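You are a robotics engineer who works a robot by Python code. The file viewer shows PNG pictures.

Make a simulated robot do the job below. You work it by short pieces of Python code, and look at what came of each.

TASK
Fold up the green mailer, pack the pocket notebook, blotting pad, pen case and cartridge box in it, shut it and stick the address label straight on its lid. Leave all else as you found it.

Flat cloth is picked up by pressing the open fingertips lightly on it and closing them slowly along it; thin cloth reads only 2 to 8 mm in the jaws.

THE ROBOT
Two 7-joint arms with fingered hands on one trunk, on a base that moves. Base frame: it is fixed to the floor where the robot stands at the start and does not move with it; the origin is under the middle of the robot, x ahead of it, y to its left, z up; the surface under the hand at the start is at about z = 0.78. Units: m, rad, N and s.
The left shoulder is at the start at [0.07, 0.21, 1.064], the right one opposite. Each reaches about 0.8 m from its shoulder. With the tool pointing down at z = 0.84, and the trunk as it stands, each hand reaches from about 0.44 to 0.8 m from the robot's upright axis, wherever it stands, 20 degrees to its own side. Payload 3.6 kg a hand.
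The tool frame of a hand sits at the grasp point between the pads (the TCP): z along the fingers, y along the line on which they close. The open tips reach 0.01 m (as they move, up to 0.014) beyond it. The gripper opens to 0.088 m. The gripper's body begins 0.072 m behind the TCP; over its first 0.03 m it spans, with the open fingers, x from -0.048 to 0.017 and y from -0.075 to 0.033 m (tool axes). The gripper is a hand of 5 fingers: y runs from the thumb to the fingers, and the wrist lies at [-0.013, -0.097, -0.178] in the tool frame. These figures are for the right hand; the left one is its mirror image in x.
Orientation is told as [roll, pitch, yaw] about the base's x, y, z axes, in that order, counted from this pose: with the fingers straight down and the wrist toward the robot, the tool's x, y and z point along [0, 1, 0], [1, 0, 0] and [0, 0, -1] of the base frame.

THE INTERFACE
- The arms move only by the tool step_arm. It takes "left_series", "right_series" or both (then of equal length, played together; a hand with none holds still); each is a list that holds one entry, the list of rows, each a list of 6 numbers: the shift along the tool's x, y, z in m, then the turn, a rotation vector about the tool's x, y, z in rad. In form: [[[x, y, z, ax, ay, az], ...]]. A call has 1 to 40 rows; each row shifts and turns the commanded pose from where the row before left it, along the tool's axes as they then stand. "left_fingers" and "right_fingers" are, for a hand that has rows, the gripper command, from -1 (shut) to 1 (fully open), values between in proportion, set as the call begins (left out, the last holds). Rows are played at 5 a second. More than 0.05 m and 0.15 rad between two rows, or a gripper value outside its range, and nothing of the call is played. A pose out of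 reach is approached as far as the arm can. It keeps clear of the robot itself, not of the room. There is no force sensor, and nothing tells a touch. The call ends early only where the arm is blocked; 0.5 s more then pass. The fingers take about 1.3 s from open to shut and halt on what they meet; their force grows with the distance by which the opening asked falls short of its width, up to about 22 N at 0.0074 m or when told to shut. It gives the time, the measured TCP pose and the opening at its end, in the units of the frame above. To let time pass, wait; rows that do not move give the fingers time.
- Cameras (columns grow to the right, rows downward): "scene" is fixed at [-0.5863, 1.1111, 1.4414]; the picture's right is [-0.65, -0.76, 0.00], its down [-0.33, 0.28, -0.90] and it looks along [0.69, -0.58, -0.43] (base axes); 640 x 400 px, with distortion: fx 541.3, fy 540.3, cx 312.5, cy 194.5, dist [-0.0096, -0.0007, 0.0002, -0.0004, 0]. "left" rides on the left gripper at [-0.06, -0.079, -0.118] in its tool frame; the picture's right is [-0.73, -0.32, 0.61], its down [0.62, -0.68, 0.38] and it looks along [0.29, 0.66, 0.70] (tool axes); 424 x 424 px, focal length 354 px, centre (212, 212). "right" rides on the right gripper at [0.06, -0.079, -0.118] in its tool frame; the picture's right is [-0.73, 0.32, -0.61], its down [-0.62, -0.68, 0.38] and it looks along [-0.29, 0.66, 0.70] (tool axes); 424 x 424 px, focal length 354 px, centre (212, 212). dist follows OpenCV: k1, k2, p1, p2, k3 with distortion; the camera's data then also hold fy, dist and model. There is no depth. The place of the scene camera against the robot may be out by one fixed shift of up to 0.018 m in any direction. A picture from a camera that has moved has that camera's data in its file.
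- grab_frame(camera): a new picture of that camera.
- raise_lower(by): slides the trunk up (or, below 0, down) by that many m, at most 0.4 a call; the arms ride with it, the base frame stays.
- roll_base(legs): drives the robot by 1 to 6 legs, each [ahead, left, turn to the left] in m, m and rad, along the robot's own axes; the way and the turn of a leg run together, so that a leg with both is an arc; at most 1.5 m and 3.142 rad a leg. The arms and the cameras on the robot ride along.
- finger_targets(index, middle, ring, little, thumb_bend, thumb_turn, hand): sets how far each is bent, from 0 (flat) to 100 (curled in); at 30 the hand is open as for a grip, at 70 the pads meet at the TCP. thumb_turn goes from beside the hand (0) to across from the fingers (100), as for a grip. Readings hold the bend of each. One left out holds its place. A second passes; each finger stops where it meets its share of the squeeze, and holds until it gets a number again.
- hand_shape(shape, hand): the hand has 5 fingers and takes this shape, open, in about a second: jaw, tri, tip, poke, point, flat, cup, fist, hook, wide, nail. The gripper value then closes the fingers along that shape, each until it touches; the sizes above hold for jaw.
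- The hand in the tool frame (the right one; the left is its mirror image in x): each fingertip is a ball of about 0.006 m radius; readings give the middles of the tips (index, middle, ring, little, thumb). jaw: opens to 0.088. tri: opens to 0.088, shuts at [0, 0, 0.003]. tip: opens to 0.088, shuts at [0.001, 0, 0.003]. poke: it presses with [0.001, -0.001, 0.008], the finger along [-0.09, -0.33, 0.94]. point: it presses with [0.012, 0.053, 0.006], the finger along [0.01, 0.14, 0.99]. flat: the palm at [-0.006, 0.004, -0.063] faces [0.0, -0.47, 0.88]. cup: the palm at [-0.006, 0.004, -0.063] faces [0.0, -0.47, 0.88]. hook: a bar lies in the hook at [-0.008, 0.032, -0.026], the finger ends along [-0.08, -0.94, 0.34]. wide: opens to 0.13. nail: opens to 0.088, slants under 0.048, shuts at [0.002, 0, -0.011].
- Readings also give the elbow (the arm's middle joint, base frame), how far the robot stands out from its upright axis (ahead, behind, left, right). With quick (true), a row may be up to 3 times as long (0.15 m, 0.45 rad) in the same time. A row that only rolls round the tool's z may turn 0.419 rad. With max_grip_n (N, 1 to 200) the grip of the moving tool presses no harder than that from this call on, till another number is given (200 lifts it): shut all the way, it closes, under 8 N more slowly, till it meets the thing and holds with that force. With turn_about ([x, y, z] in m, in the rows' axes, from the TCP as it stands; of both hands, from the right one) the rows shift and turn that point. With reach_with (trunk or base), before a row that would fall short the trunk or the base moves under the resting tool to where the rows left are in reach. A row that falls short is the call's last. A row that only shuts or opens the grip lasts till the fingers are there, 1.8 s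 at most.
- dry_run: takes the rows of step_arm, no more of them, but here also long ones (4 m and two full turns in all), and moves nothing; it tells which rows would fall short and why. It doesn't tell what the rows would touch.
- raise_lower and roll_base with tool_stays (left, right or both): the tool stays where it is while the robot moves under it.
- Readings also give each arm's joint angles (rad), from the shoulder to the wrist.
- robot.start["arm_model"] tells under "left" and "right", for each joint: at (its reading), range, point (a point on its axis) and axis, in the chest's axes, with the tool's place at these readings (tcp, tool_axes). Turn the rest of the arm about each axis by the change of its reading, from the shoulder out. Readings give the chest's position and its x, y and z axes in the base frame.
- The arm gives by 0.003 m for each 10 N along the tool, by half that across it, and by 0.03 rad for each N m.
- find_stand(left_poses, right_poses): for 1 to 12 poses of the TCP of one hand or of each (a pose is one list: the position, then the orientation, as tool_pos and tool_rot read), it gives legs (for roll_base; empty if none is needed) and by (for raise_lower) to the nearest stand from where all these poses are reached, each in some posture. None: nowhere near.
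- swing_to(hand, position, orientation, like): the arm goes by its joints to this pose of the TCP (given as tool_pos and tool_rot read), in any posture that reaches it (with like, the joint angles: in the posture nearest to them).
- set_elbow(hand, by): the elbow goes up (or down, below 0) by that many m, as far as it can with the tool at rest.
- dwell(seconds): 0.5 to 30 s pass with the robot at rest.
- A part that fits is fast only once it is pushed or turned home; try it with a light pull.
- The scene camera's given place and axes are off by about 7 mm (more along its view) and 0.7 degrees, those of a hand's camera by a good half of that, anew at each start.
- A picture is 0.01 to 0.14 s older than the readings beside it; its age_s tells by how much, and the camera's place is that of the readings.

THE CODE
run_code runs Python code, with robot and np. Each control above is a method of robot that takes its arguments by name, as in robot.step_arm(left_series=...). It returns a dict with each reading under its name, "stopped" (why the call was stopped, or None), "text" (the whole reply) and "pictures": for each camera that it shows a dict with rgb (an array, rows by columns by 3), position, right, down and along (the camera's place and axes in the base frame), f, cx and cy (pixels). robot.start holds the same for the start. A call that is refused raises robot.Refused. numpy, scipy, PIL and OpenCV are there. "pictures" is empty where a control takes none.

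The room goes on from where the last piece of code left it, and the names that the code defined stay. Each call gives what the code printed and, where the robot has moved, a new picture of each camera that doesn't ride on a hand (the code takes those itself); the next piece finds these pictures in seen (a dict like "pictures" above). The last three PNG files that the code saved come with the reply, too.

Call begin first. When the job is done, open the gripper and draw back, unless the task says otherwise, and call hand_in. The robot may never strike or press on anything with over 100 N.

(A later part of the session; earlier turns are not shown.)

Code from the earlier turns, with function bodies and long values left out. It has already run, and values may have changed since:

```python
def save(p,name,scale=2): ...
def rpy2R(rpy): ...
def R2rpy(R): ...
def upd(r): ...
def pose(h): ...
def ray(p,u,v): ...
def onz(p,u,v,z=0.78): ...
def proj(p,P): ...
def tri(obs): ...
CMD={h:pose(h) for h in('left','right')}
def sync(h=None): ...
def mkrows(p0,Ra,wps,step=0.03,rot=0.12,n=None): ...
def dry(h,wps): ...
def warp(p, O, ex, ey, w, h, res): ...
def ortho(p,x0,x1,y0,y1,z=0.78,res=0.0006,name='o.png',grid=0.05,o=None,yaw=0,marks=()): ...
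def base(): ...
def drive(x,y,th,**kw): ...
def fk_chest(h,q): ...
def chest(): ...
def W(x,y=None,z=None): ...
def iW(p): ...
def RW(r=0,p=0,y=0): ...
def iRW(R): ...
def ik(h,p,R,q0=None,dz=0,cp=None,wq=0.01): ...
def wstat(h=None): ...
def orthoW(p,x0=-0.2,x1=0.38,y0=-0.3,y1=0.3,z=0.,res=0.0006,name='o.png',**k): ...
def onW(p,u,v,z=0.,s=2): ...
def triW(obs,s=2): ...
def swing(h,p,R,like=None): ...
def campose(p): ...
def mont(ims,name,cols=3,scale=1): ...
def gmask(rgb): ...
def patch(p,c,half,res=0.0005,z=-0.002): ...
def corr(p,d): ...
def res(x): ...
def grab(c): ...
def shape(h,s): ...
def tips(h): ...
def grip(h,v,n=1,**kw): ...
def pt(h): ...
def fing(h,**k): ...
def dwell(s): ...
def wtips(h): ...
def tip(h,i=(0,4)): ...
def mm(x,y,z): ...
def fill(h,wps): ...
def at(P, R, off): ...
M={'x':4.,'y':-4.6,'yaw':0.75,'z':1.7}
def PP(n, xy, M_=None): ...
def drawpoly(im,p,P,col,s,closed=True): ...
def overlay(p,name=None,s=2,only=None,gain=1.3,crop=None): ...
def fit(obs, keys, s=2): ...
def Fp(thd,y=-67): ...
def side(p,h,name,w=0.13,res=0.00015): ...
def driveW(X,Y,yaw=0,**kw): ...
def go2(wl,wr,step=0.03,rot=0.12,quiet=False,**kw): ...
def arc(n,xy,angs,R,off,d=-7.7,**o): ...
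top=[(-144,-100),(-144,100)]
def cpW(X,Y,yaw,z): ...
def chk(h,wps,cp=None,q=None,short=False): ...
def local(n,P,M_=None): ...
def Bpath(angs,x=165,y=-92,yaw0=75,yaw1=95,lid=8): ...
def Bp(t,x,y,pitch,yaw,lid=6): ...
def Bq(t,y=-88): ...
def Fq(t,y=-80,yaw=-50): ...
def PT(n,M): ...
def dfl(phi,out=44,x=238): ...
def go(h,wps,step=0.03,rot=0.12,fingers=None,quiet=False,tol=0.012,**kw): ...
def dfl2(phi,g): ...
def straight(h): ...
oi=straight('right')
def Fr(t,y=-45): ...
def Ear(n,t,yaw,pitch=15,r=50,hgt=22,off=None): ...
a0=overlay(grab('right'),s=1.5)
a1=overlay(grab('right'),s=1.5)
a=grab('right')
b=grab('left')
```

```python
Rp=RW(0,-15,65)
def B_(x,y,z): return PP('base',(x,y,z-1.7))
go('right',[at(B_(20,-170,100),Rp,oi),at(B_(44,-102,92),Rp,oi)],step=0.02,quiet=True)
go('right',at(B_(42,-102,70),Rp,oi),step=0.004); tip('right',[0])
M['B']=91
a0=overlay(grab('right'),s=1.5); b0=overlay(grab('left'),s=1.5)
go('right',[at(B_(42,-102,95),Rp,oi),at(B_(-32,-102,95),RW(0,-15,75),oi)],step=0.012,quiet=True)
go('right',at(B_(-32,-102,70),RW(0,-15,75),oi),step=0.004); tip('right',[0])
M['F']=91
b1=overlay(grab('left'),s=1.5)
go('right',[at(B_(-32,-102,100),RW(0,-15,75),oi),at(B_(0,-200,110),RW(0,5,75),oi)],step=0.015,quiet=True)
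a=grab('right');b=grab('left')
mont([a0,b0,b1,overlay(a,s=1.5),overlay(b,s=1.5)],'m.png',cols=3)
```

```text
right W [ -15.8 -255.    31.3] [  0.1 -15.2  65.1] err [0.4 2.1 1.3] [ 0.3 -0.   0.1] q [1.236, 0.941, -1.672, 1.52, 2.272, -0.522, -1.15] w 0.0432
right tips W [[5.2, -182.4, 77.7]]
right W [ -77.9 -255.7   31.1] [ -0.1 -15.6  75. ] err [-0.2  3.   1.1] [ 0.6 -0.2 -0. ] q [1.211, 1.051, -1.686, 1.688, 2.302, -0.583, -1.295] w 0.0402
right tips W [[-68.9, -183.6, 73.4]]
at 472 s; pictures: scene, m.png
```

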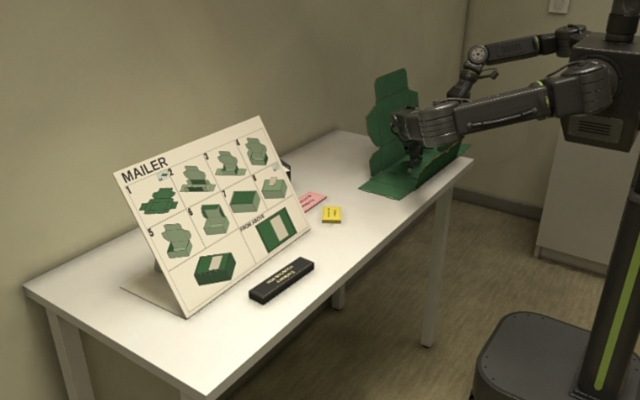

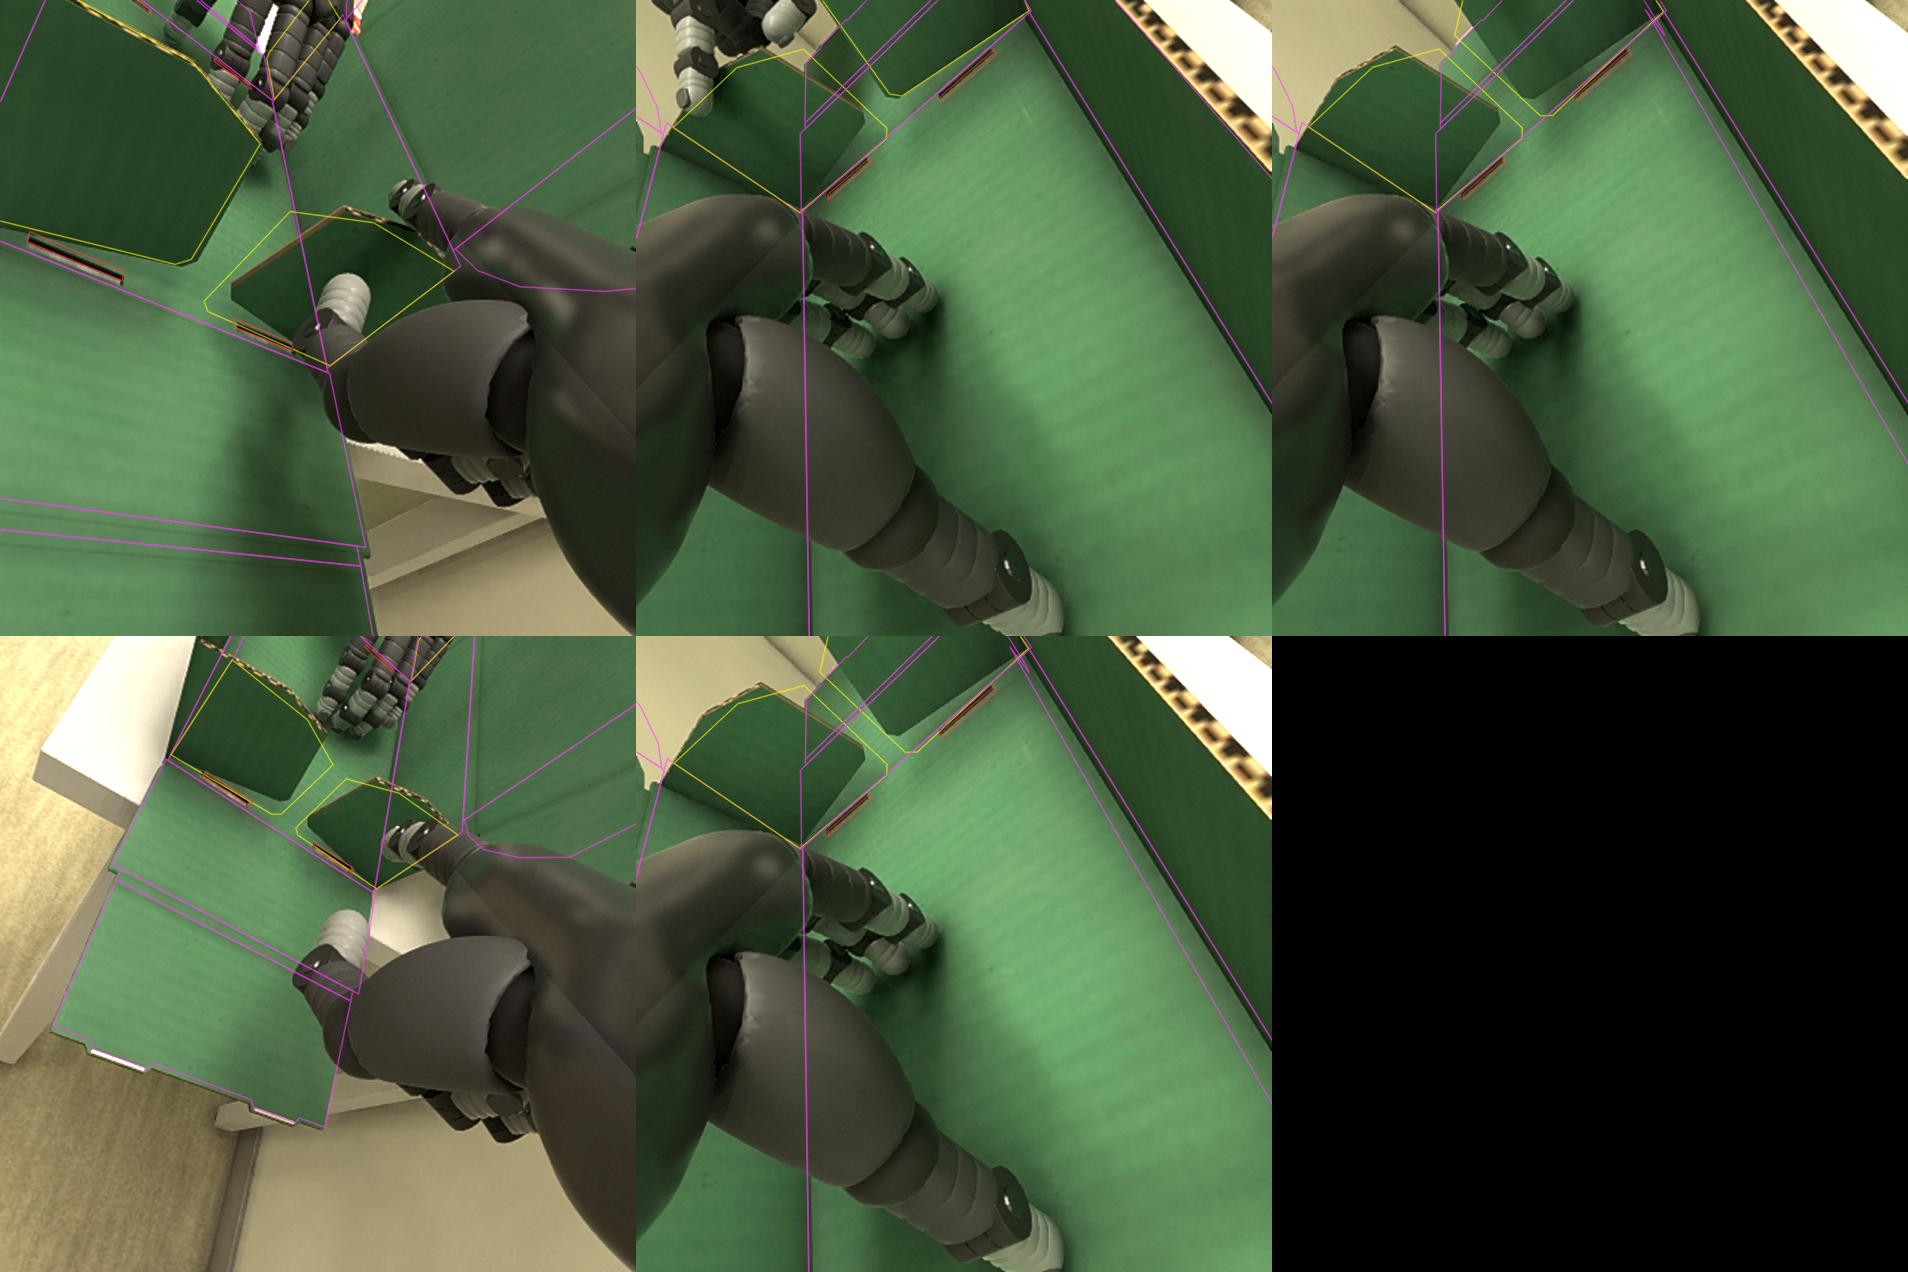

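```python
go('right',[at(B_(36,-104,95),Rp,oi)],step=0.02,quiet=True)
go('right',at(B_(30,-104,57),Rp,oi),step=0.004); tip('right',[0])
b0=overlay(grab('left'),s=1.5)
go('right',[at(B_(30,-104,95),Rp,oi),at(B_(-36,-104,95),RW(0,-15,75),oi)],step=0.012,quiet=True)
b1=overlay(grab('left'),s=1.5)
go('right',at(B_(-32,-104,57),RW(0,-15,75),oi),step=0.004); tip('right',[0])
b2=overlay(grab('left'),s=1.5)
go('right',[at(B_(-32,-102,100),RW(0,-15,75),oi),at(B_(0,-200,110),RW(0,5,75),oi)],step=0.015,quiet=True)
a=grab('right');b=grab('left')
mont([b0,b1,b2,overlay(a,s=1.5),overlay(b,s=1.5)],'m.png',cols=3)
```

```text
right W [ -27.2 -254.6   17.3] [  0.1 -15.2  65.1] err [1.  4.2 0.3] [0.2 0.  0.1] q [1.223, 0.962, -1.684, 1.559, 2.26, -0.492, -1.147] w 0.0388
right tips W [[-5.1, -185.7, 57.1]]
right W [ -75.6 -258.7   18.2] [  0.1 -16.   74.6] err [2.1 2.1 1.2] [ 1.  -0.2 -0.4] q [1.192, 1.049, -1.669, 1.665, 2.325, -0.592, -1.321] w 0.0476
right tips W [[-66.1, -183.0, 71.9]]
at 484 s; pictures: scene, m.png
```

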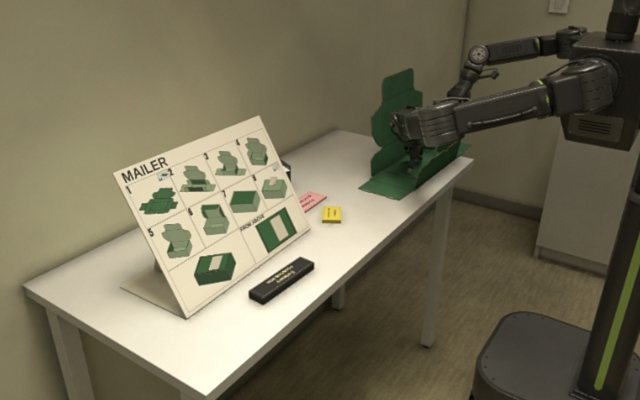

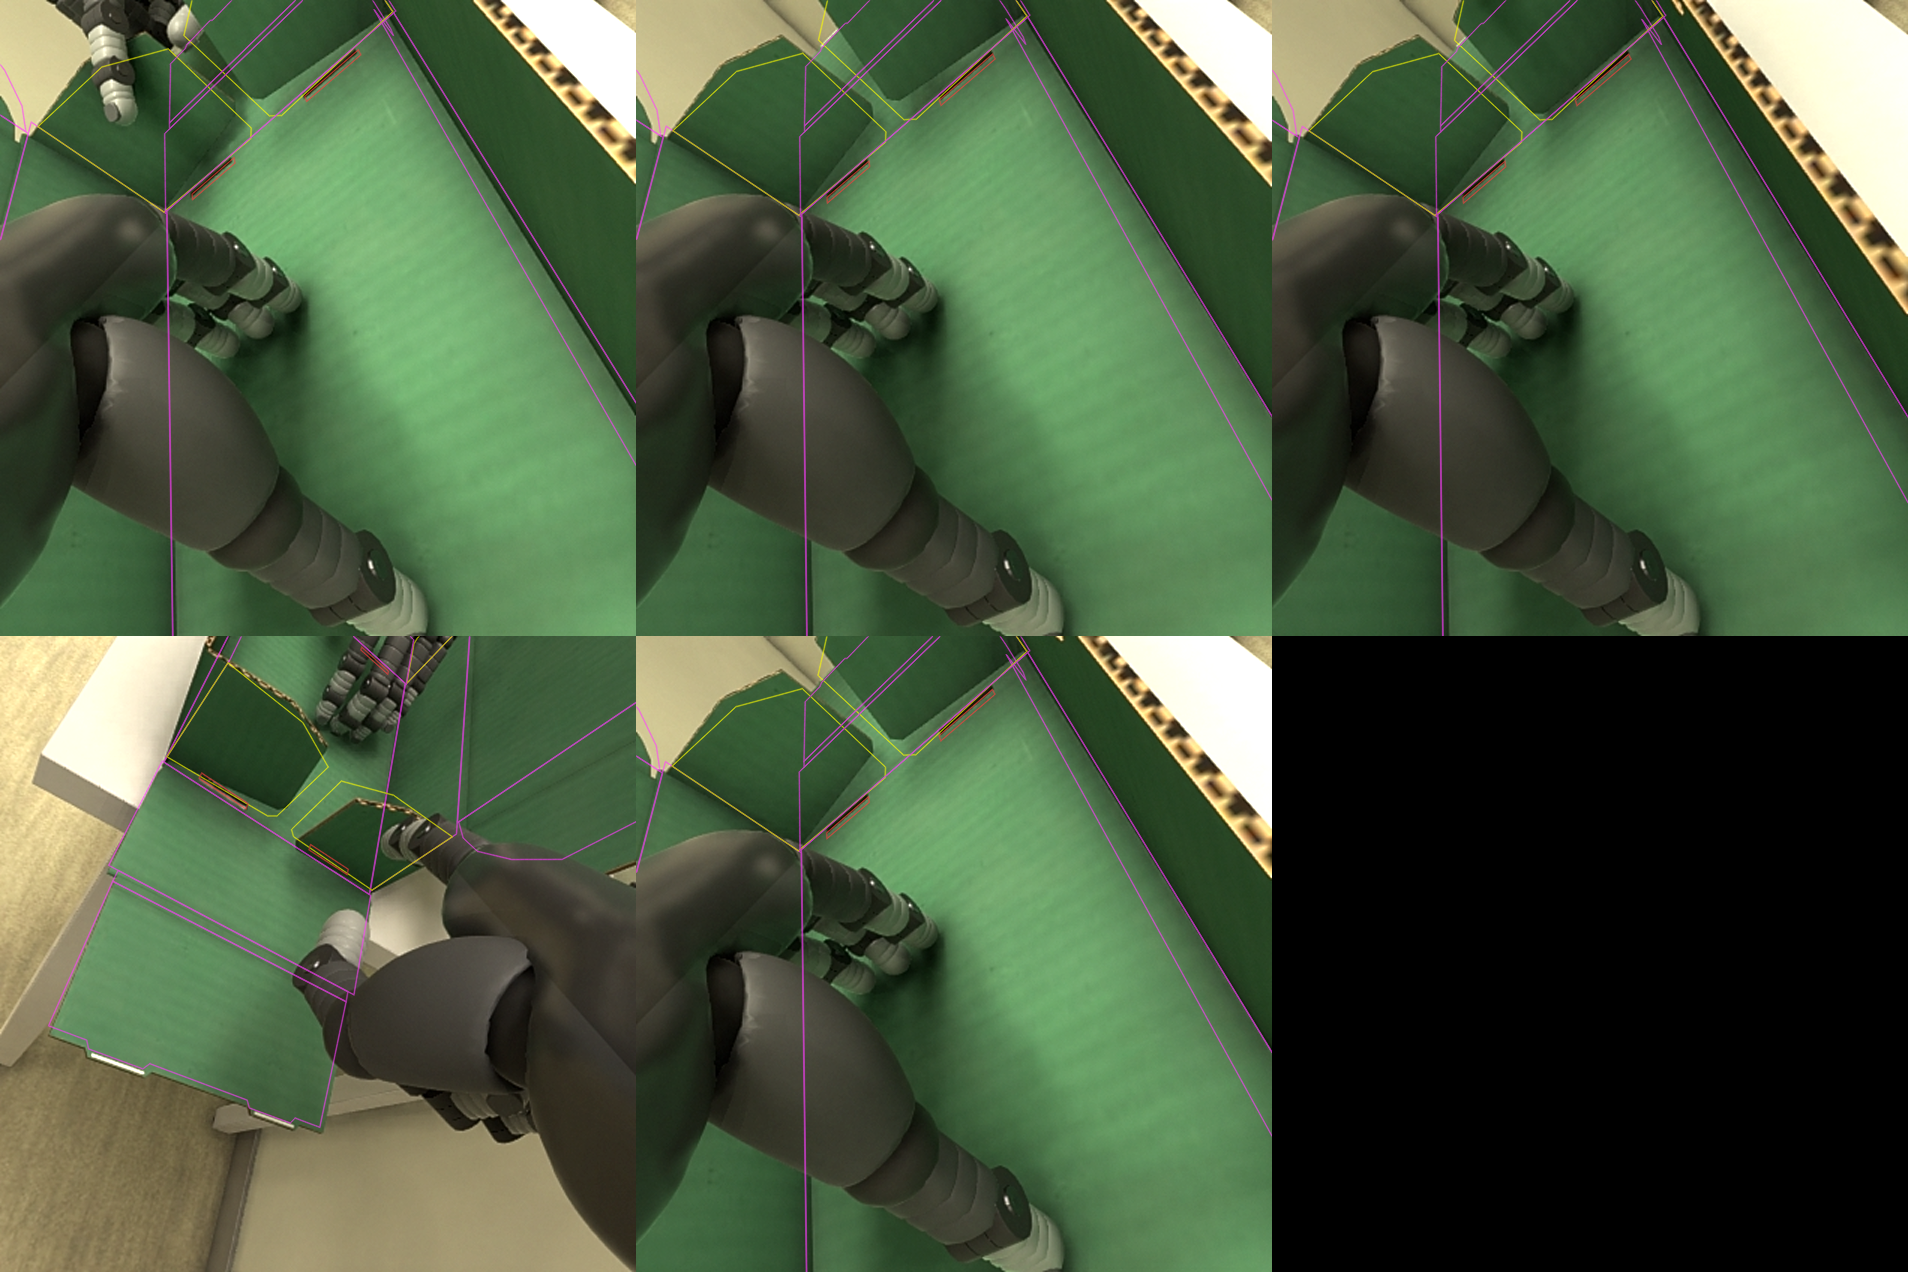

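```python
M.update(B=88,F=84)
go('right',[at(B_(20,-165,40),RW(0,10,85),oi),Ear('eBR',66,85,10,hgt=32)],step=0.02,quiet=True)
go('right',[Ear('eBR',t,88,10,hgt=np.interp(t,[75,122],[32,20])) for t in (75,85,95,105,115,122)],step=0.005)
go('right',[Ear('eBR',100,88,10,hgt=19),Ear('eBR',75,85,10,hgt=19),at(B_(0,-170,40),RW(0,10,80),oi)],step=0.012,quiet=True)
go('right',[at(B_(-95,-160,55),RW(0,10,55),oi),at(B_(-103,-110,60),RW(0,5,40),oi),Fr(74,y=-80)],step=0.025,quiet=True)
go('right',[Fr(t,y=-80) for t in (80,85,90,95)],step=0.004); tip('right',[0])
M.update(F=91,eBR=92)
b0=overlay(grab('left'),s=1.5)
go('right',[Fr(76,y=-80),at(B_(-90,-140,110),RW(0,5,50),oi),at(B_(0,-200,110),RW(0,5,75),oi)],step=0.02,quiet=True)
a=grab('right');b=grab('left')
mont([b0,overlay(a,s=1.5),overlay(b,s=1.5)],'m.png',cols=3)
```

```text
right W [  -0.8 -261.2   19. ] [-0.   9.7 88.1] err [2.2 2.2 1. ] [ 0.3 -0.   0.1] q [1.415, 0.661, -1.791, 1.243, 2.011, -0.99, -1.147] w 0.0426
right W [-171.9 -216.5   53.7] [ 0.2  6.8 35.5] err [0.6 2.1 1.3] [ 0.3 -0.   0.4] q [1.454, 1.026, -1.883, 2.34, 0.803, -0.963, 0.93] w 0.0401
right tips W [[-109.5, -161.1, 65.0]]
at 501 s; pictures: scene, m.png
```

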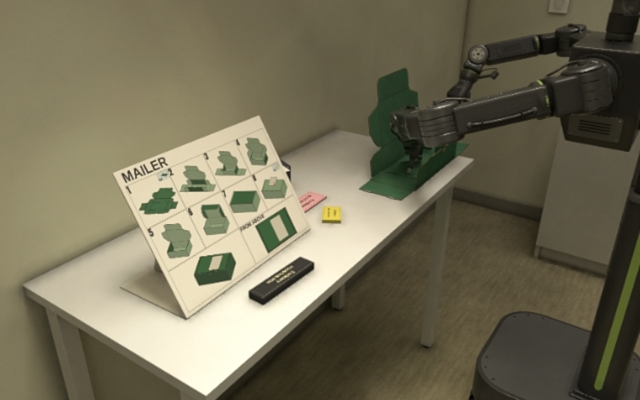

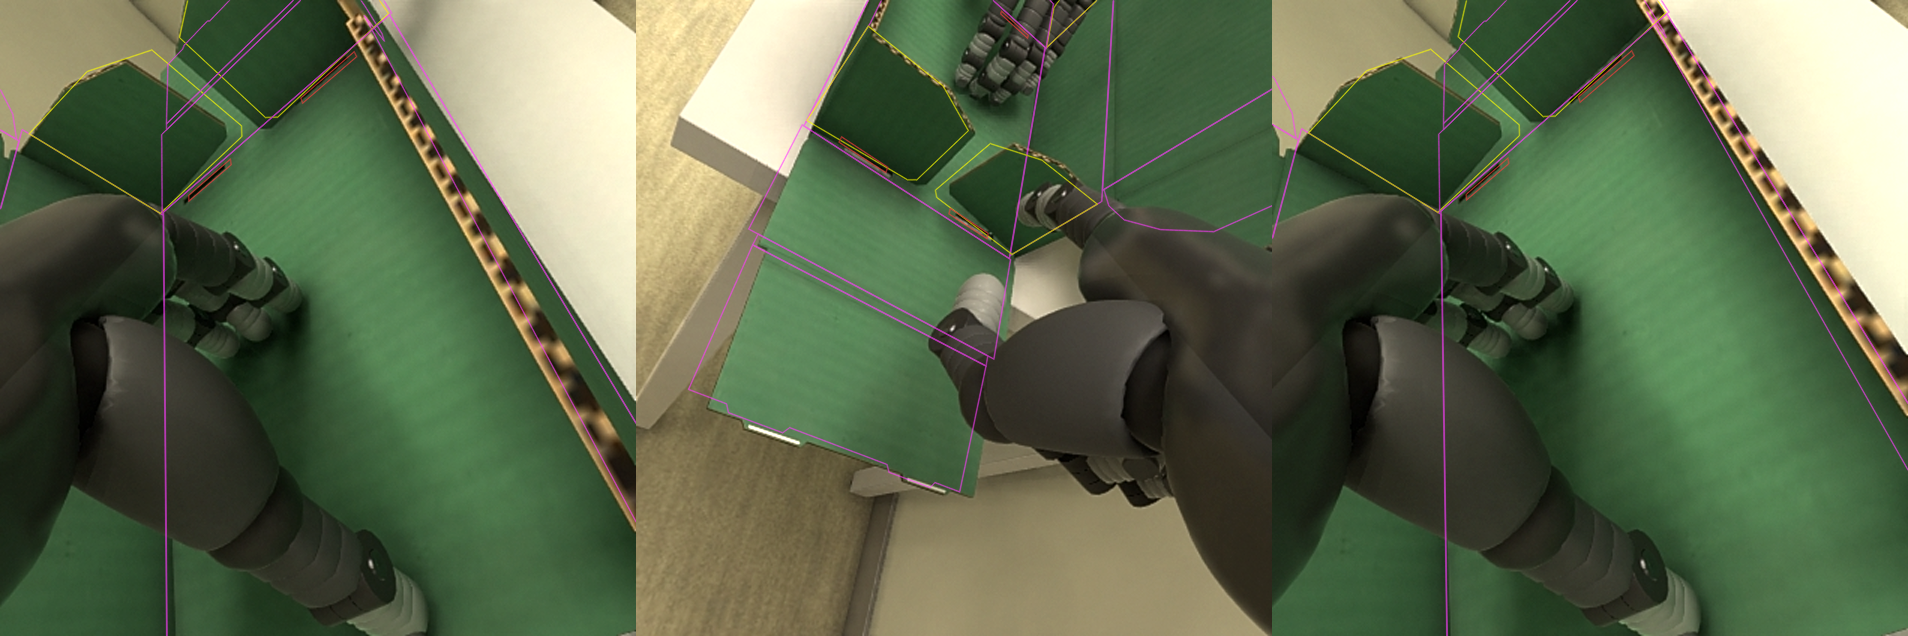

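```python
fit([(a,'iR',(-66,-268.5),709-636,407),(a,'iR',(66,-268.5),972-636,495),(a,'oR',(-73,-191),760-636,241),(b,'F',top,1660-1272,25),(b,'F',top,1905-1272,412),(a,'eFR',(-75,-178),912-636,184),(a,'eFR',(-127.5,-182),973-636,131),(a,'eBR',(127.5,-182),1012-636,144),(b,'eBR',(127.5,-182),1403-1272,60),(a,'eBR',(75,-178),950-636,196),(b,'eBR',(75,-178),1499-1272,135),(b,'B',(145,-115.5),1287-1272,151),(b,'base',[(72,-100),(72,100)],1450-1272,630),(b,'base',(37.5,-111.7),1484-1272,180)],['x','y','yaw','F','eFR','B','eBR'],s=1.5)
go('right',(mm(-80,-380,140),RW(0,0,65)))
shape('right','wide'); dwell(1)
TW=[]
for g in (1,0.7,0.4,0.1,-0.2,-0.45,-0.7,-0.85):
    grip('right',g,max_grip_n=200); dwell(0.5); t=tips('right')*1000; TW.append([g,*t[:3].mean(0),*t[4]]); pt('right')
TW=np.array(TW); grip('right',1)
Rs=RW(0,-25,90)
wr=[at(B_(0,-290,-25),Rs,TW[0,1:4]),at(B_(0,-245,-25),Rs,TW[0,1:4]),at(B_(0,-200,90),Rs,TW[0,1:4]),at(B_(0,-100,117),Rs,TW[2,1:4]),at(B_(0,-67,82),Rs,TW[4,1:4]),at(B_(0,-104,30),RW(0,8,90),TW[6,1:4])]
for X,Y,yw,z in [(-470,-260,20,340),(-470,-260,20,280),(-480,-300,30,300)]:
    print(X,Y,z); chk('right',wr,cpW(X,Y,yw,z)); chk('left',[CMD['left']],cpW(X,Y,yw,z))
```

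```text
{'x': -33.9, 'y': -85.6, 'yaw': 0.8, 'F': 90.5, 'eFR': 95.9, 'B': 82.2, 'eBR': 94.6} res [-1.4 -1.3  0.8  0.4 -0.7  0.3 -2.3  1.3  0.9 -1.2  0.7  1.2  1.   0.9
 -1.7 -1.2 -0.  -1.2  2.   0.6  0.5 -2.6 -0.5 -2.3  2.5]
right W [ -78.5 -378.7  140.5] [-0.  -0.4 65.1] err [1.5 1.3 0.5] [ 0.4 -0.2  0.1] q [1.634, 1.293, -1.768, 1.765, 2.042, -0.949, -0.853] w 0.0397
wide [13.0, 15.0, 12.0, 0.0, 0.0, 100.0] 0.1291 [[4.5, 70.2, -11.3], [-8.8, 71.2, -10.6], [-23.4, 71.6, -13.9], [-38.9, 64.2, -32.1], [-0.1, -71.3, -12.9]]
wide [22.0, 22.0, 20.0, 13.0, 0.0, 100.0] 0.1089 [[4.7, 61.9, -4.4], [-9.3, 61.5, -3.0], [-23.4, 61.5, -7.4], [-35.2, 59.2, -23.9], [0.4, -61.9, -5.0]]
wide [31.0, 29.0, 29.0, 29.0, 25.0, 97.0] 0.0878 [[5.0, 47.8, 3.3], [-9.1, 51.7, 1.6], [-23.4, 51.5, -0.6], [-36.6, 50.1, -16.7], [0.2, -52.2, 0.4]]
wide [37.0, 38.0, 37.0, 38.0, 37.0, 98.0] 0.0751 [[5.3, 38.7, 4.7], [-8.6, 41.2, 2.9], [-23.0, 43.2, 0.2], [-35.9, 42.1, -12.6], [-0.4, -40.8, 3.6]]
wide [46.0, 46.0, 46.0, 48.0, 48.0, 100.0] 0.051 [[5.0, 32.0, 2.9], [-8.6, 31.8, 3.3], [-22.5, 32.8, 0.5], [-36.0, 31.2, -8.7], [-0.3, -33.3, 2.5]]
wide [54.0, 54.0, 53.0, 54.0, 54.0, 100.0] 0.0352 [[5.0, 24.0, 2.8], [-8.7, 24.3, 2.4], [-22.7, 24.9, -0.5], [-36.8, 25.7, -10.5], [0.1, -25.3, 4.0]]
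wide [62.0, 61.0, 61.0, 61.0, 61.0, 100.0] 0.0201 [[6.1, 15.2, 3.0], [-8.3, 16.1, 3.0], [-22.6, 15.6, 0.0], [-35.9, 18.2, -11.7], [0.3, -16.8, 1.9]]
wide [65.0, 66.0, 66.0, 66.0, 65.0, 100.0] 0.0097 [[5.2, 11.0, 3.9], [-8.7, 10.4, 3.3], [-23.0, 11.8, 0.4], [-36.1, 12.9, -10.9], [0.6, -11.4, 1.1]]
-470 -260 340
[ -39. -435.  -66.] [ -0. -25.  90.] [-0.35  1.11 -0.17  1.65  2.32 -0.93 -1.81] 0.000 0.000 m0.48 el [-261. -699.  197.] wr [ -26. -598.   54.]
[ -40. -390.  -66.] [ -0. -25.  90.] [-0.29  0.96 -0.14  1.72  2.07 -0.94 -1.61] 0.000 0.000 m0.47 el [-270. -678.  160.] wr [ -27. -553.   54.]
[ -40. -345.   49.] [ -0. -25.  90.] [-0.28  1.11 -0.02  2.06  1.99 -0.85 -1.18] 0.000 0.000 m0.45 el [-248. -698.  201.] wr [ -28. -508.  169.]
[ -42. -232.   97.] [ -0. -25.  90.] [ 0.46  1.11 -0.72  2.17  1.67 -0.66 -0.64] 0.000 0.000 m0.34 el [-160. -656.  212.] wr [ -29. -395.  217.]
[ -42. -183.   70.] [ -0. -25.  90.] [ 0.61  0.97 -0.94  2.09  1.49 -0.6  -0.51] 0.000 0.000 m0.42 el [-135. -619.  191.] wr [ -29. -346.  191.]
[ -41. -205.   34.] [ 0.  8. 90.] [ 1.3   0.85 -1.64  2.04  1.29 -0.91 -0.01] 0.000 0.000 m0.48 el [ -59. -562.  277.] wr [ -28. -276.  224.]
[-38. -42.   7.] [  0.   0. -81.] [ 1.23  0.61 -1.56  1.52  1.86 -0.97 -1.05] 0.000 0.000 m0.44 el [-293.  189.  251.] wr [-41.  56. 185.]
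-470 -260 280
[ -39. -435.  -66.] [ -0. -25.  90.] [-0.51  1.05  0.18  1.82  2.16 -1.04 -1.56] 0.000 0.000 m0.37 el [-286. -705.  137.] wr [ -26. -598.   54.]
[ -40. -390.  -66.] [ -0. -25.  90.] [-0.39  1.05  0.03  1.89  2.08 -0.94 -1.45] 0.000 0.000 m0.47 el [-272. -696.  127.] wr [ -27. -553.   54.]
[ -40. -345.   49.] [ -0. -25.  90.] [-0.31  1.18  0.15  2.16  2.02 -0.89 -1.03] 0.000 0.000 m0.35 el [-243. -706.  163.] wr [ -28. -508.  169.]
[ -42. -232.   97.] [ -0. -25.  90.] [ 0.66  1.18 -0.77  2.24  1.73 -0.69 -0.5 ] 0.000 0.000 m0.27 el [-145. -661.  186.] wr [ -29. -395.  217.]
[ -42. -183.   70.] [ -0. -25.  90.] [ 0.81  1.03 -1.    2.17  1.52 -0.63 -0.36] 0.000 0.000 m0.34 el [-116. -624.  168.] wr [ -29. -346.  191.]
[ -41. -205.   34.] [ 0.  8. 90.] [ 1.51  0.87 -1.69  2.1   1.45 -0.94  0.01] 0.000 0.000 m0.42 el [ -54. -565.  263.] wr [ -28. -276.  224.]
[-38. -42.   7.] [  0.   0. -81.] [ 1.38  0.65 -1.6   1.61  1.94 -1.01 -0.98] 0.000 0.000 m0.41 el [-291.  200.  230.] wr [-41.  56. 185.]
-480 -300 300
[ -39. -435.  -66.] [ -0. -25.  90.] [ 1.77  1.75 -2.57  1.89  2.86 -0.63 -2.11] 0.007 0.035 m0.00 el [-193. -731.  267.] wr [ -29. -595.   66.]
[ -40. -390.  -66.] [ -0. -25.  90.] [ 1.77  1.65 -2.57  1.99  2.86 -0.46 -2.04] 0.013 0.070 m0.00 el [-166. -718.  273.] wr [ -30. -548.   77.]
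[ -40. -345.   49.] [ -0. -25.  90.] [ 1.38  1.72 -1.88  2.21  2.57 -0.45 -1.52] 0.000 0.000 m0.29 el [-178. -726.  294.] wr [ -28. -508.  169.]
[ -42. -232.   97.] [ -0. -25.  90.] [ 0.37  1.3  -0.57  2.28  1.63 -0.56 -0.42] 0.000 0.000 m0.23 el [-119. -673.  218.] wr [ -29. -395.  217.]
[ -42. -183.   70.] [ -0. -25.  90.] [ 0.63  1.14 -0.89  2.2   1.38 -0.54 -0.24] 0.000 0.000 m0.31 el [ -91. -632.  191.] wr [ -29. -346.  191.]
[ -41. -205.   34.] [ 0.  8. 90.] [ 1.4   1.   -1.64  2.12  1.33 -0.94  0.11] 0.000 0.000 m0.40 el [ -31. -566.  266.] wr [ -28. -276.  224.]
[-38. -42.   7.] [  0.   0. -81.] [ 1.38  0.38 -1.64  1.26  2.06 -1.1  -1.24] 0.000 0.000 m0.31 el [-317.  134.  242.] wr [-41.  56. 185.]
at 519 s; pictures: scene
```

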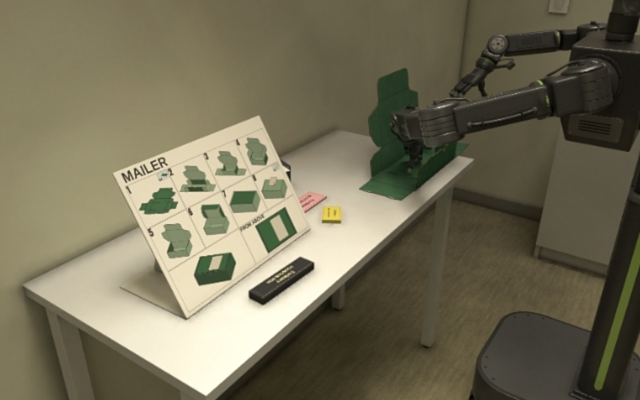

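```python
go('left',(CMD['left'][0]+[0,0,0.02],None),step=0.01,quiet=True)
driveW(-480,-230,15,tool_stays='both'); r=upd(robot.raise_lower(by=-0.02,tool_stays='both')); sync()
Rl=RW(0,0,-80+M['yaw'])
go('left',(mm(*B_(-6,42,22)),Rl),step=0.01,quiet=True)
go('left',(mm(*B_(-6,42,6)),Rl),step=0.005)
oi=straight('right')
Rb=RW(0,-5,95)
go('right',[at(B_(60,-215,70),RW(0,-5,85),oi),at(B_(105,-190,55),Rb,oi),at(B_(103,-100,55),Rb,oi)],step=0.02)
go('right',at(B_(73,-100,56),Rb,oi),step=0.004); tip('right',[0])
M['B']=91
b0=overlay(grab('left'),s=1.5)
go('right',[at(B_(98,-100,55),Rb,oi),at(B_(100,-200,55),Rb,oi),at(B_(20,-230,120),RW(0,0,85),oi)],step=0.02,quiet=True)
a=grab('right');b=grab('left')
mont([b0,overlay(a,s=1.5),overlay(b,s=1.5)],'m.png',cols=3)
```

```text
base [ 0.0193 -0.4222  0.525 ] None
robot W [-479. -229.] 15.355268909506064
left W [-41.1 -43.6  10.1] [  0.3  -0.9 -78.9] err [-0.6  0.1  4.1] [-0.8 -0.5  0.3] q [1.25, 0.695, -1.599, 1.653, 1.806, -0.871, -0.89] w 0.0843
fingers [0.0, 100.0, 100.0, 100.0, 98.0, 87.0] 0.0401 [[10.0, 80.8, -19.7], [-8.6, -6.2, -48.3], [-20.8, -7.8, -52.8], [-31.2, -7.4, -56.2], [14.4, 25.7, -21.2]]
right W [  86.8 -260.8   27.2] [ 0.2 -5.  95.1] err [-0.6  0.8 -1.1] [-0.   0.2  0.1] q [1.391, 0.864, -1.758, 1.452, 2.201, -0.806, -1.168] w 0.0401
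right W [  56.4 -261.9   28.5] [ 0.3 -5.1 94.4] err [-1.   0.2 -0.8] [ 0.1  0.3 -0.5] q [1.436, 0.93, -1.824, 1.613, 2.157, -0.724, -1.08] w 0.0408
right tips W [[41.9, -184.1, 55.6]]
at 544 s; pictures: scene, m.png
```

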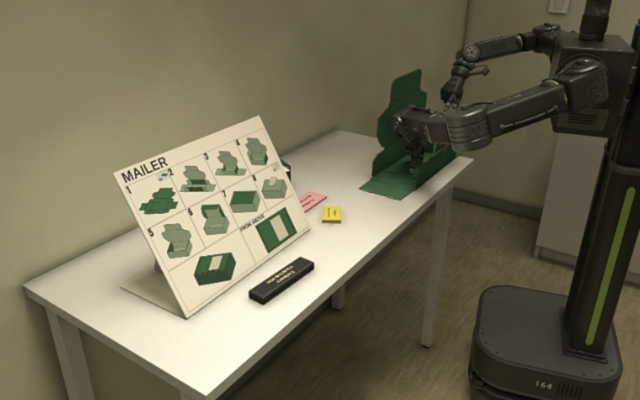

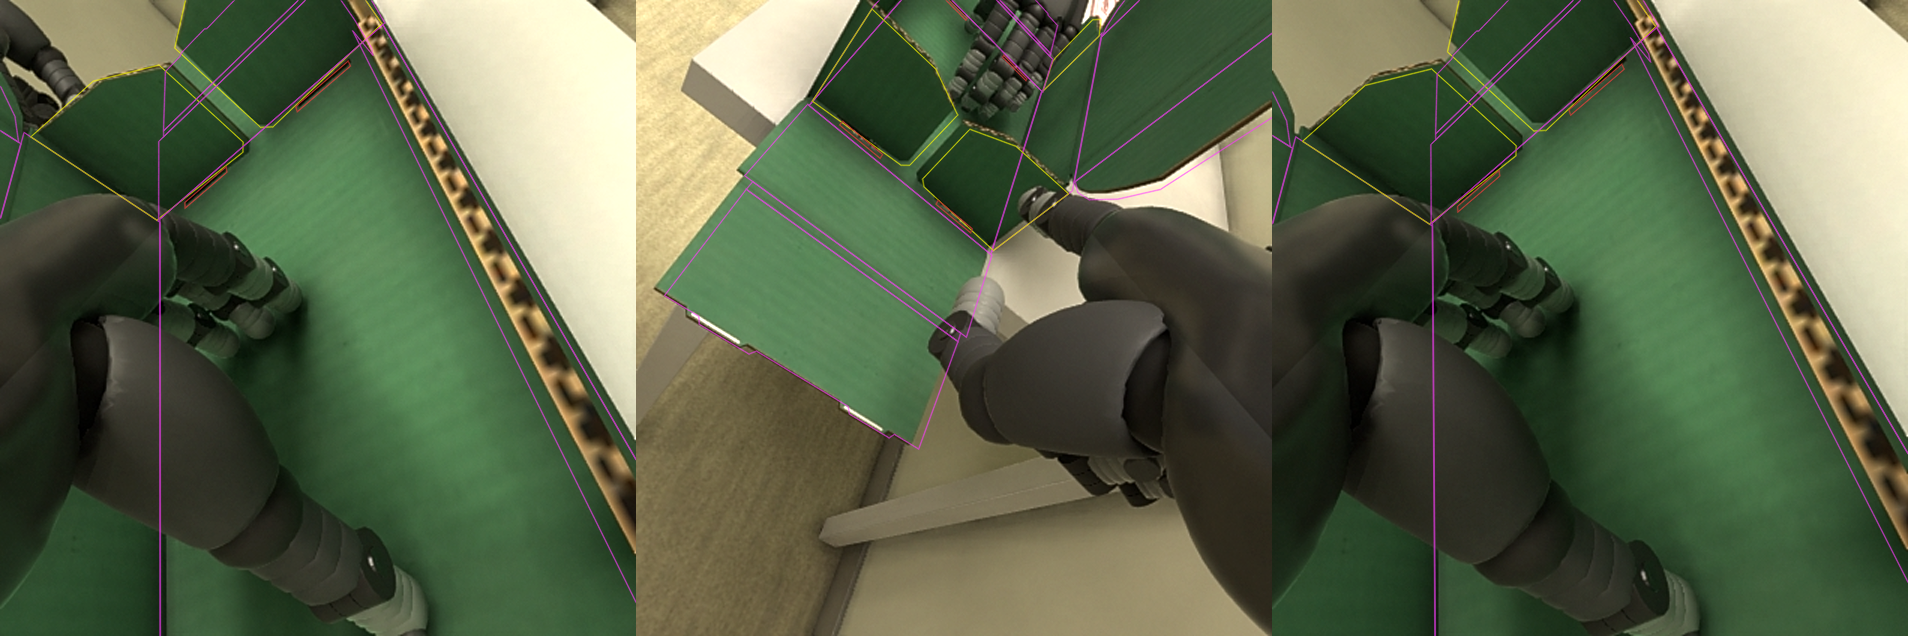

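```python
shape('right','wide')
go('right',(mm(*B_(-30,-250,150)),RW(0,0,70)),quiet=True)
a=grab('right');b=grab('left');overlay(a,'right.png');overlay(b,'left.png')
```

```text
at 548 s; pictures: scene, right.png, left.png
```

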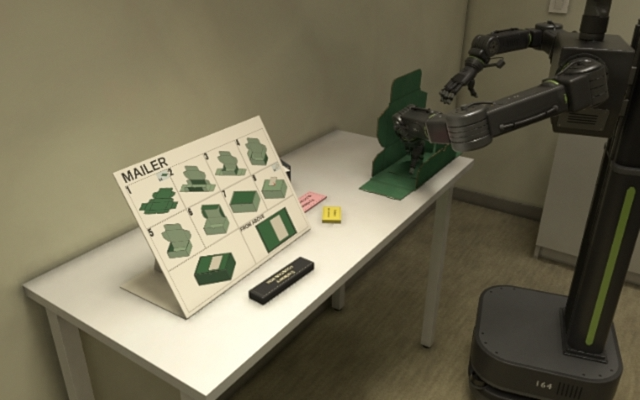

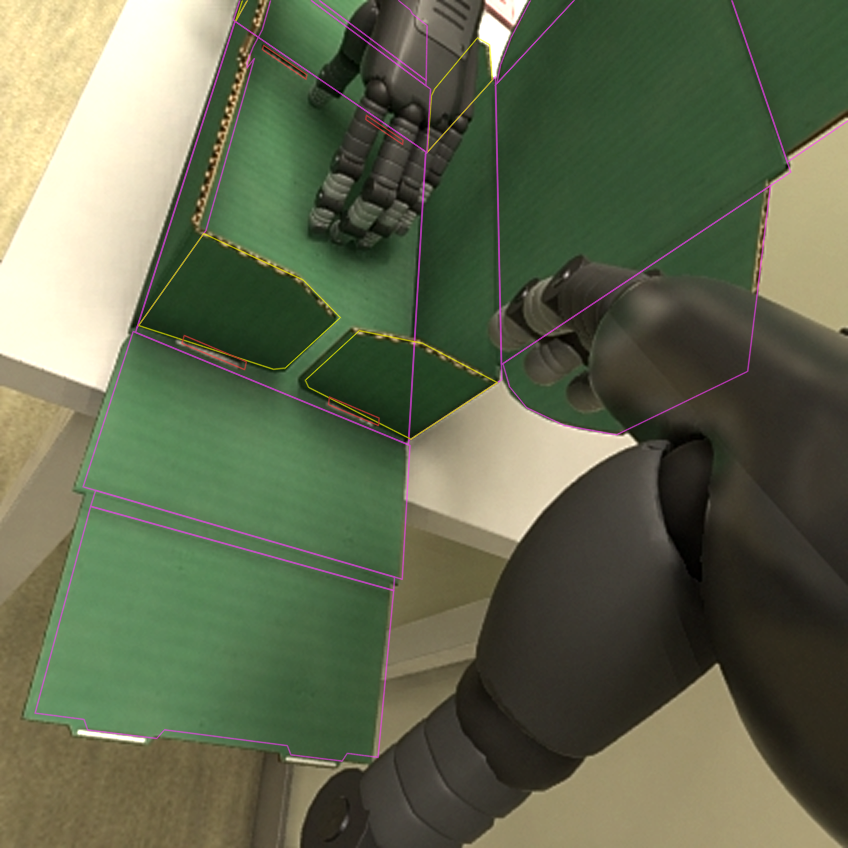

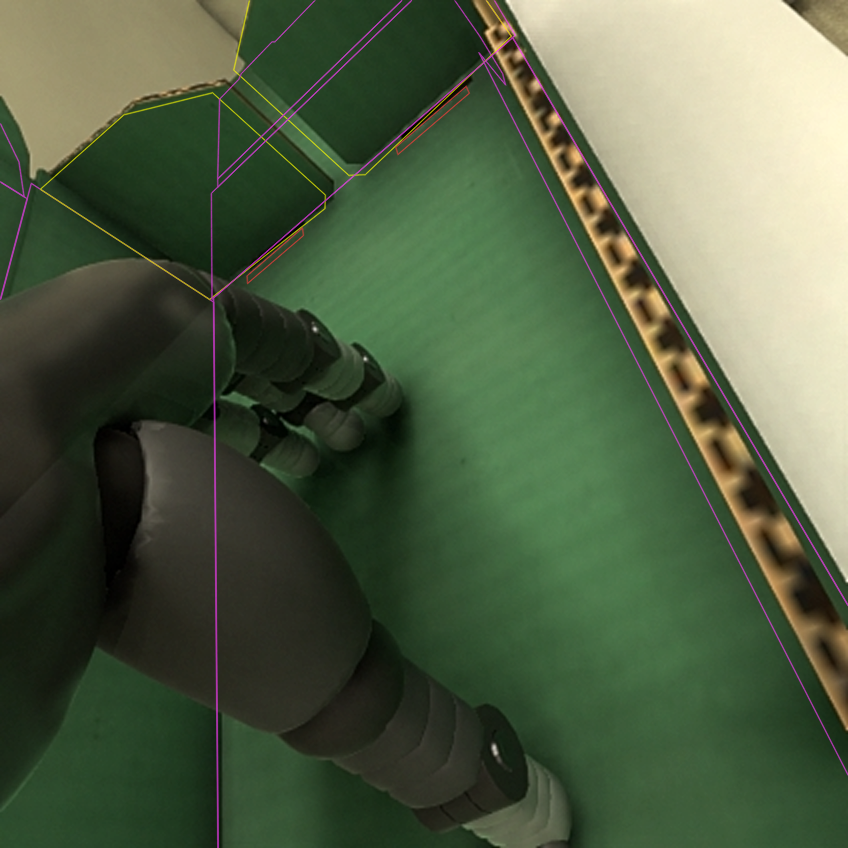

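```python
M['x']-=1.5; M['y']-=1; M['yaw']-=0.3
Rt=RW(0,-10,30); om=TW[0,1:4]
ot=tips('right')[2]*1000
go('right',[at(B_(35,-95,190),Rt,ot)],step=0.02,quiet=True)
go('right',[at(B_(80,-90,190),Rt,ot)],step=0.005); tip('right',range(5))
go('right',[at(B_(40,-100,190),Rt,ot),(mm(*B_(-30,-250,150)),RW(0,0,70))],step=0.02,quiet=True)
M['B']=88;M['lid']=-2
a=grab('right');b=grab('left');overlay(a,'right.png')
Rs=RW(0,-25,90+M['yaw'])
go('right',[at(B_(-3,-310,90),RW(0,-15,85),om),at(B_(-3,-300,-30),Rs,om)],step=0.03)
go('right',[at(B_(-3,-248,-30),Rs,om)],step=0.01); tip('right',range(5))
overlay(grab('right'),'r2.png')
```

```text
right W [ -63.1 -279.   155.5] [-0.5 -4.  54.1] err [  6.1 -83.4  -8.8] [-4.5  4.2 24. ] q [1.655, 1.283, -1.709, 2.513, 1.084, -0.937, 0.714] w 0.1299
['right hand out of reach, approached as far as the arm can: row 4 (row 4: joint 4 at its end (1 is at the shoulder); short by 0.015 m and 0.07 rad)', "right joints allow a turn about the tool's z of: [0.0, -3.491]", 'trunk travel left (down, up): [-0.651, 0.289]']
Traceback (most recent call last):
  File "code75", line 5, in <module>
    go('right',[at(B_(35,-95,190),Rt,ot)],step=0.02,quiet=True)
    ~~^^^^^^^^^^^^^^^^^^^^^^^^^^^^^^^^^^^^^^^^^^^^^^^^^^^^^^^^^
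  File "code59", line 12, in go
    status(h); print([l for l in r['text'].split('\n') if ':' not in l[:26] or 'short' in l]); sync(h); raise RuntimeError('fell short')
                                                                                                        ^^^^^^^^^^^^^^^^^^^^^^^^^^^^^^^^
RuntimeError: fell short
at 550 s; pictures: scene
```

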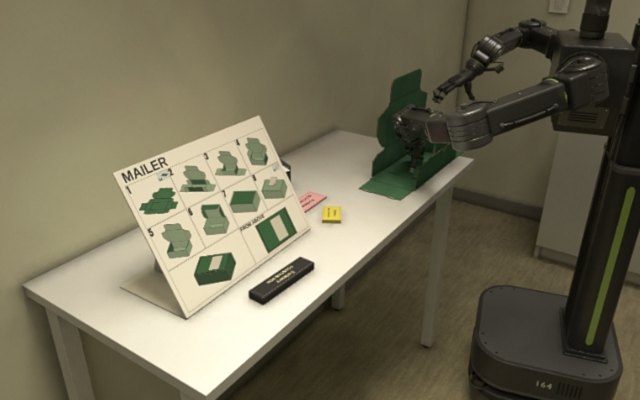

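```python
Rt=RW(0,0,58); ot=tips('right')[3]*1000
wps=[at(B_(50,-95,185),Rt,ot),at(B_(78,-90,185),Rt,ot)]; chk('right',wps)
go('right',wps[0],step=0.02,quiet=True)
go('right',wps[1],step=0.005); tip('right',range(5))
go('right',[wps[0],(mm(*B_(-20,-260,150)),RW(0,0,70))],step=0.02,quiet=True)
M['B']=88;M['lid']=-2
a=grab('right');b=grab('left');overlay(a,'right.png')
Rs=RW(0,-25,90+M['yaw'])
go('right',[at(B_(-3,-310,90),RW(0,-15,85),om),at(B_(-3,-300,-30),Rs,om)],step=0.03)
go('right',[at(B_(-3,-248,-30),Rs,om)],step=0.01); tip('right',range(5))
overlay(grab('right'),'r2.png')
```

```text
[ -52. -217.  152.] [ 0.  0. 58.] [ 1.68  0.98 -1.72  2.35  1.14 -0.99  0.77] 0.000 0.000 m0.16 el [-104. -598.  353.] wr [ -93. -306.  329.]
[ -24. -212.  152.] [ 0.  0. 58.] [ 1.66  0.96 -1.69  2.25  1.19 -0.96  0.68] 0.000 0.000 m0.27 el [ -99. -591.  350.] wr [ -65. -301.  329.]
right W [ -23.7 -211.3  151. ] [-0.2 -0.1 58. ] err [ 0.7  0.6 -0.8] [-0.  -0.2  0. ] q [1.717, 0.96, -1.747, 2.251, 1.206, -0.937, 0.682] w 0.1299
right tips W [[9.0, -148.9, 162.5], [21.6, -155.8, 162.2], [32.9, -162.9, 164.7], [44.0, -175.1, 184.4], [-60.7, -271.8, 163.9]]
right W [ -42.9 -446.8  -72.5] [  0.1 -25.1  90.6] err [ 1.4 -0.8 -1.7] [0.1 0.1 0.2] q [0.585, 1.344, -1.382, 1.513, 2.882, -0.895, -2.21] w 0.1299
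right W [ -45.1 -393.9  -71.1] [  0.1 -25.   90.6] err [-0.3  0.1 -0.3] [0.  0.1 0.1] q [0.445, 1.279, -1.169, 1.623, 2.71, -0.768, -2.035] w 0.1299
right tips W [[-51.0, -335.1, -31.0], [-36.6, -334.1, -31.0], [-23.3, -335.1, -28.7], [-7.1, -347.2, -12.9], [-43.7, -463.6, -89.3]]
at 560 s; pictures: scene, right.png, r2.png
```

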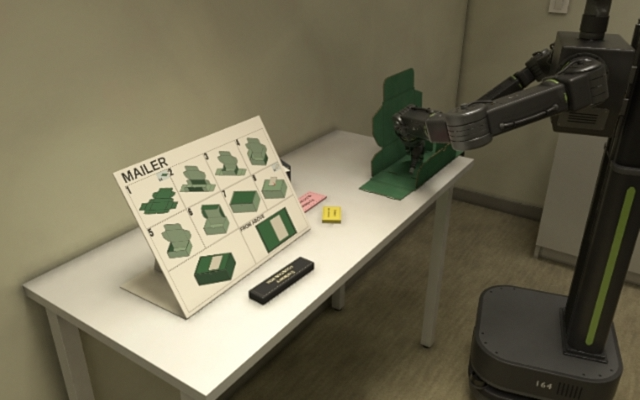

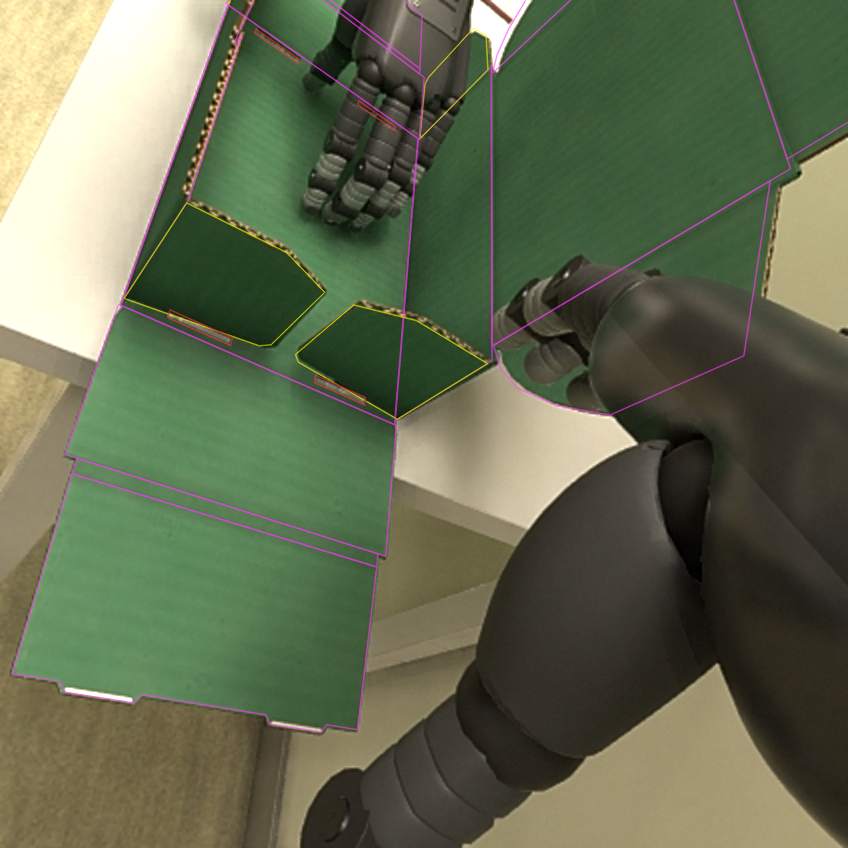

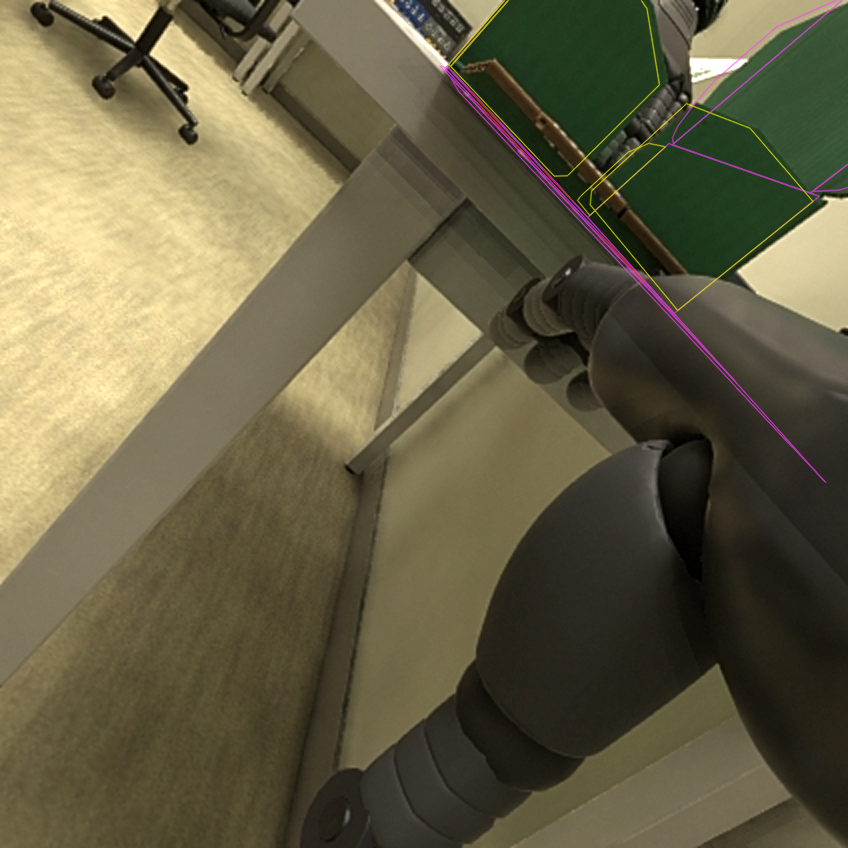

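```python
def SV(v,z,x=-3,side=-1): return B_(x,side*(118-v),z)
def sidearc(t,R_=126,side=-1): 
    t=np.radians(t); return SV(-R_*np.cos(t)-7.7*np.sin(t),1.7+R_*np.sin(t)-7.7*np.cos(t),side=side)
go('right',[at(sidearc(t),Rs,om) for t in range(-5,51,5)],step=0.008); tip('right',range(5))
M.update(oR=42,sR=8,iR=8)
a=grab('right');b=grab('left');overlay(a,'right.png');overlay(b,'left.png')
```

```text
right W [ -44.5 -350.5   49.9] [  0.1 -25.   90.6] err [ 0.7  0.3 -2.6] [0.  0.1 0.1] q [0.527, 1.442, -1.007, 1.988, 2.513, -0.679, -1.58] w 0.1299
right tips W [[-50.3, -291.7, 90.0], [-36.0, -290.7, 90.0], [-22.6, -291.7, 92.3], [-6.5, -303.8, 108.1], [-43.0, -420.2, 31.7]]
at 565 s; pictures: scene, right.png, left.png
```

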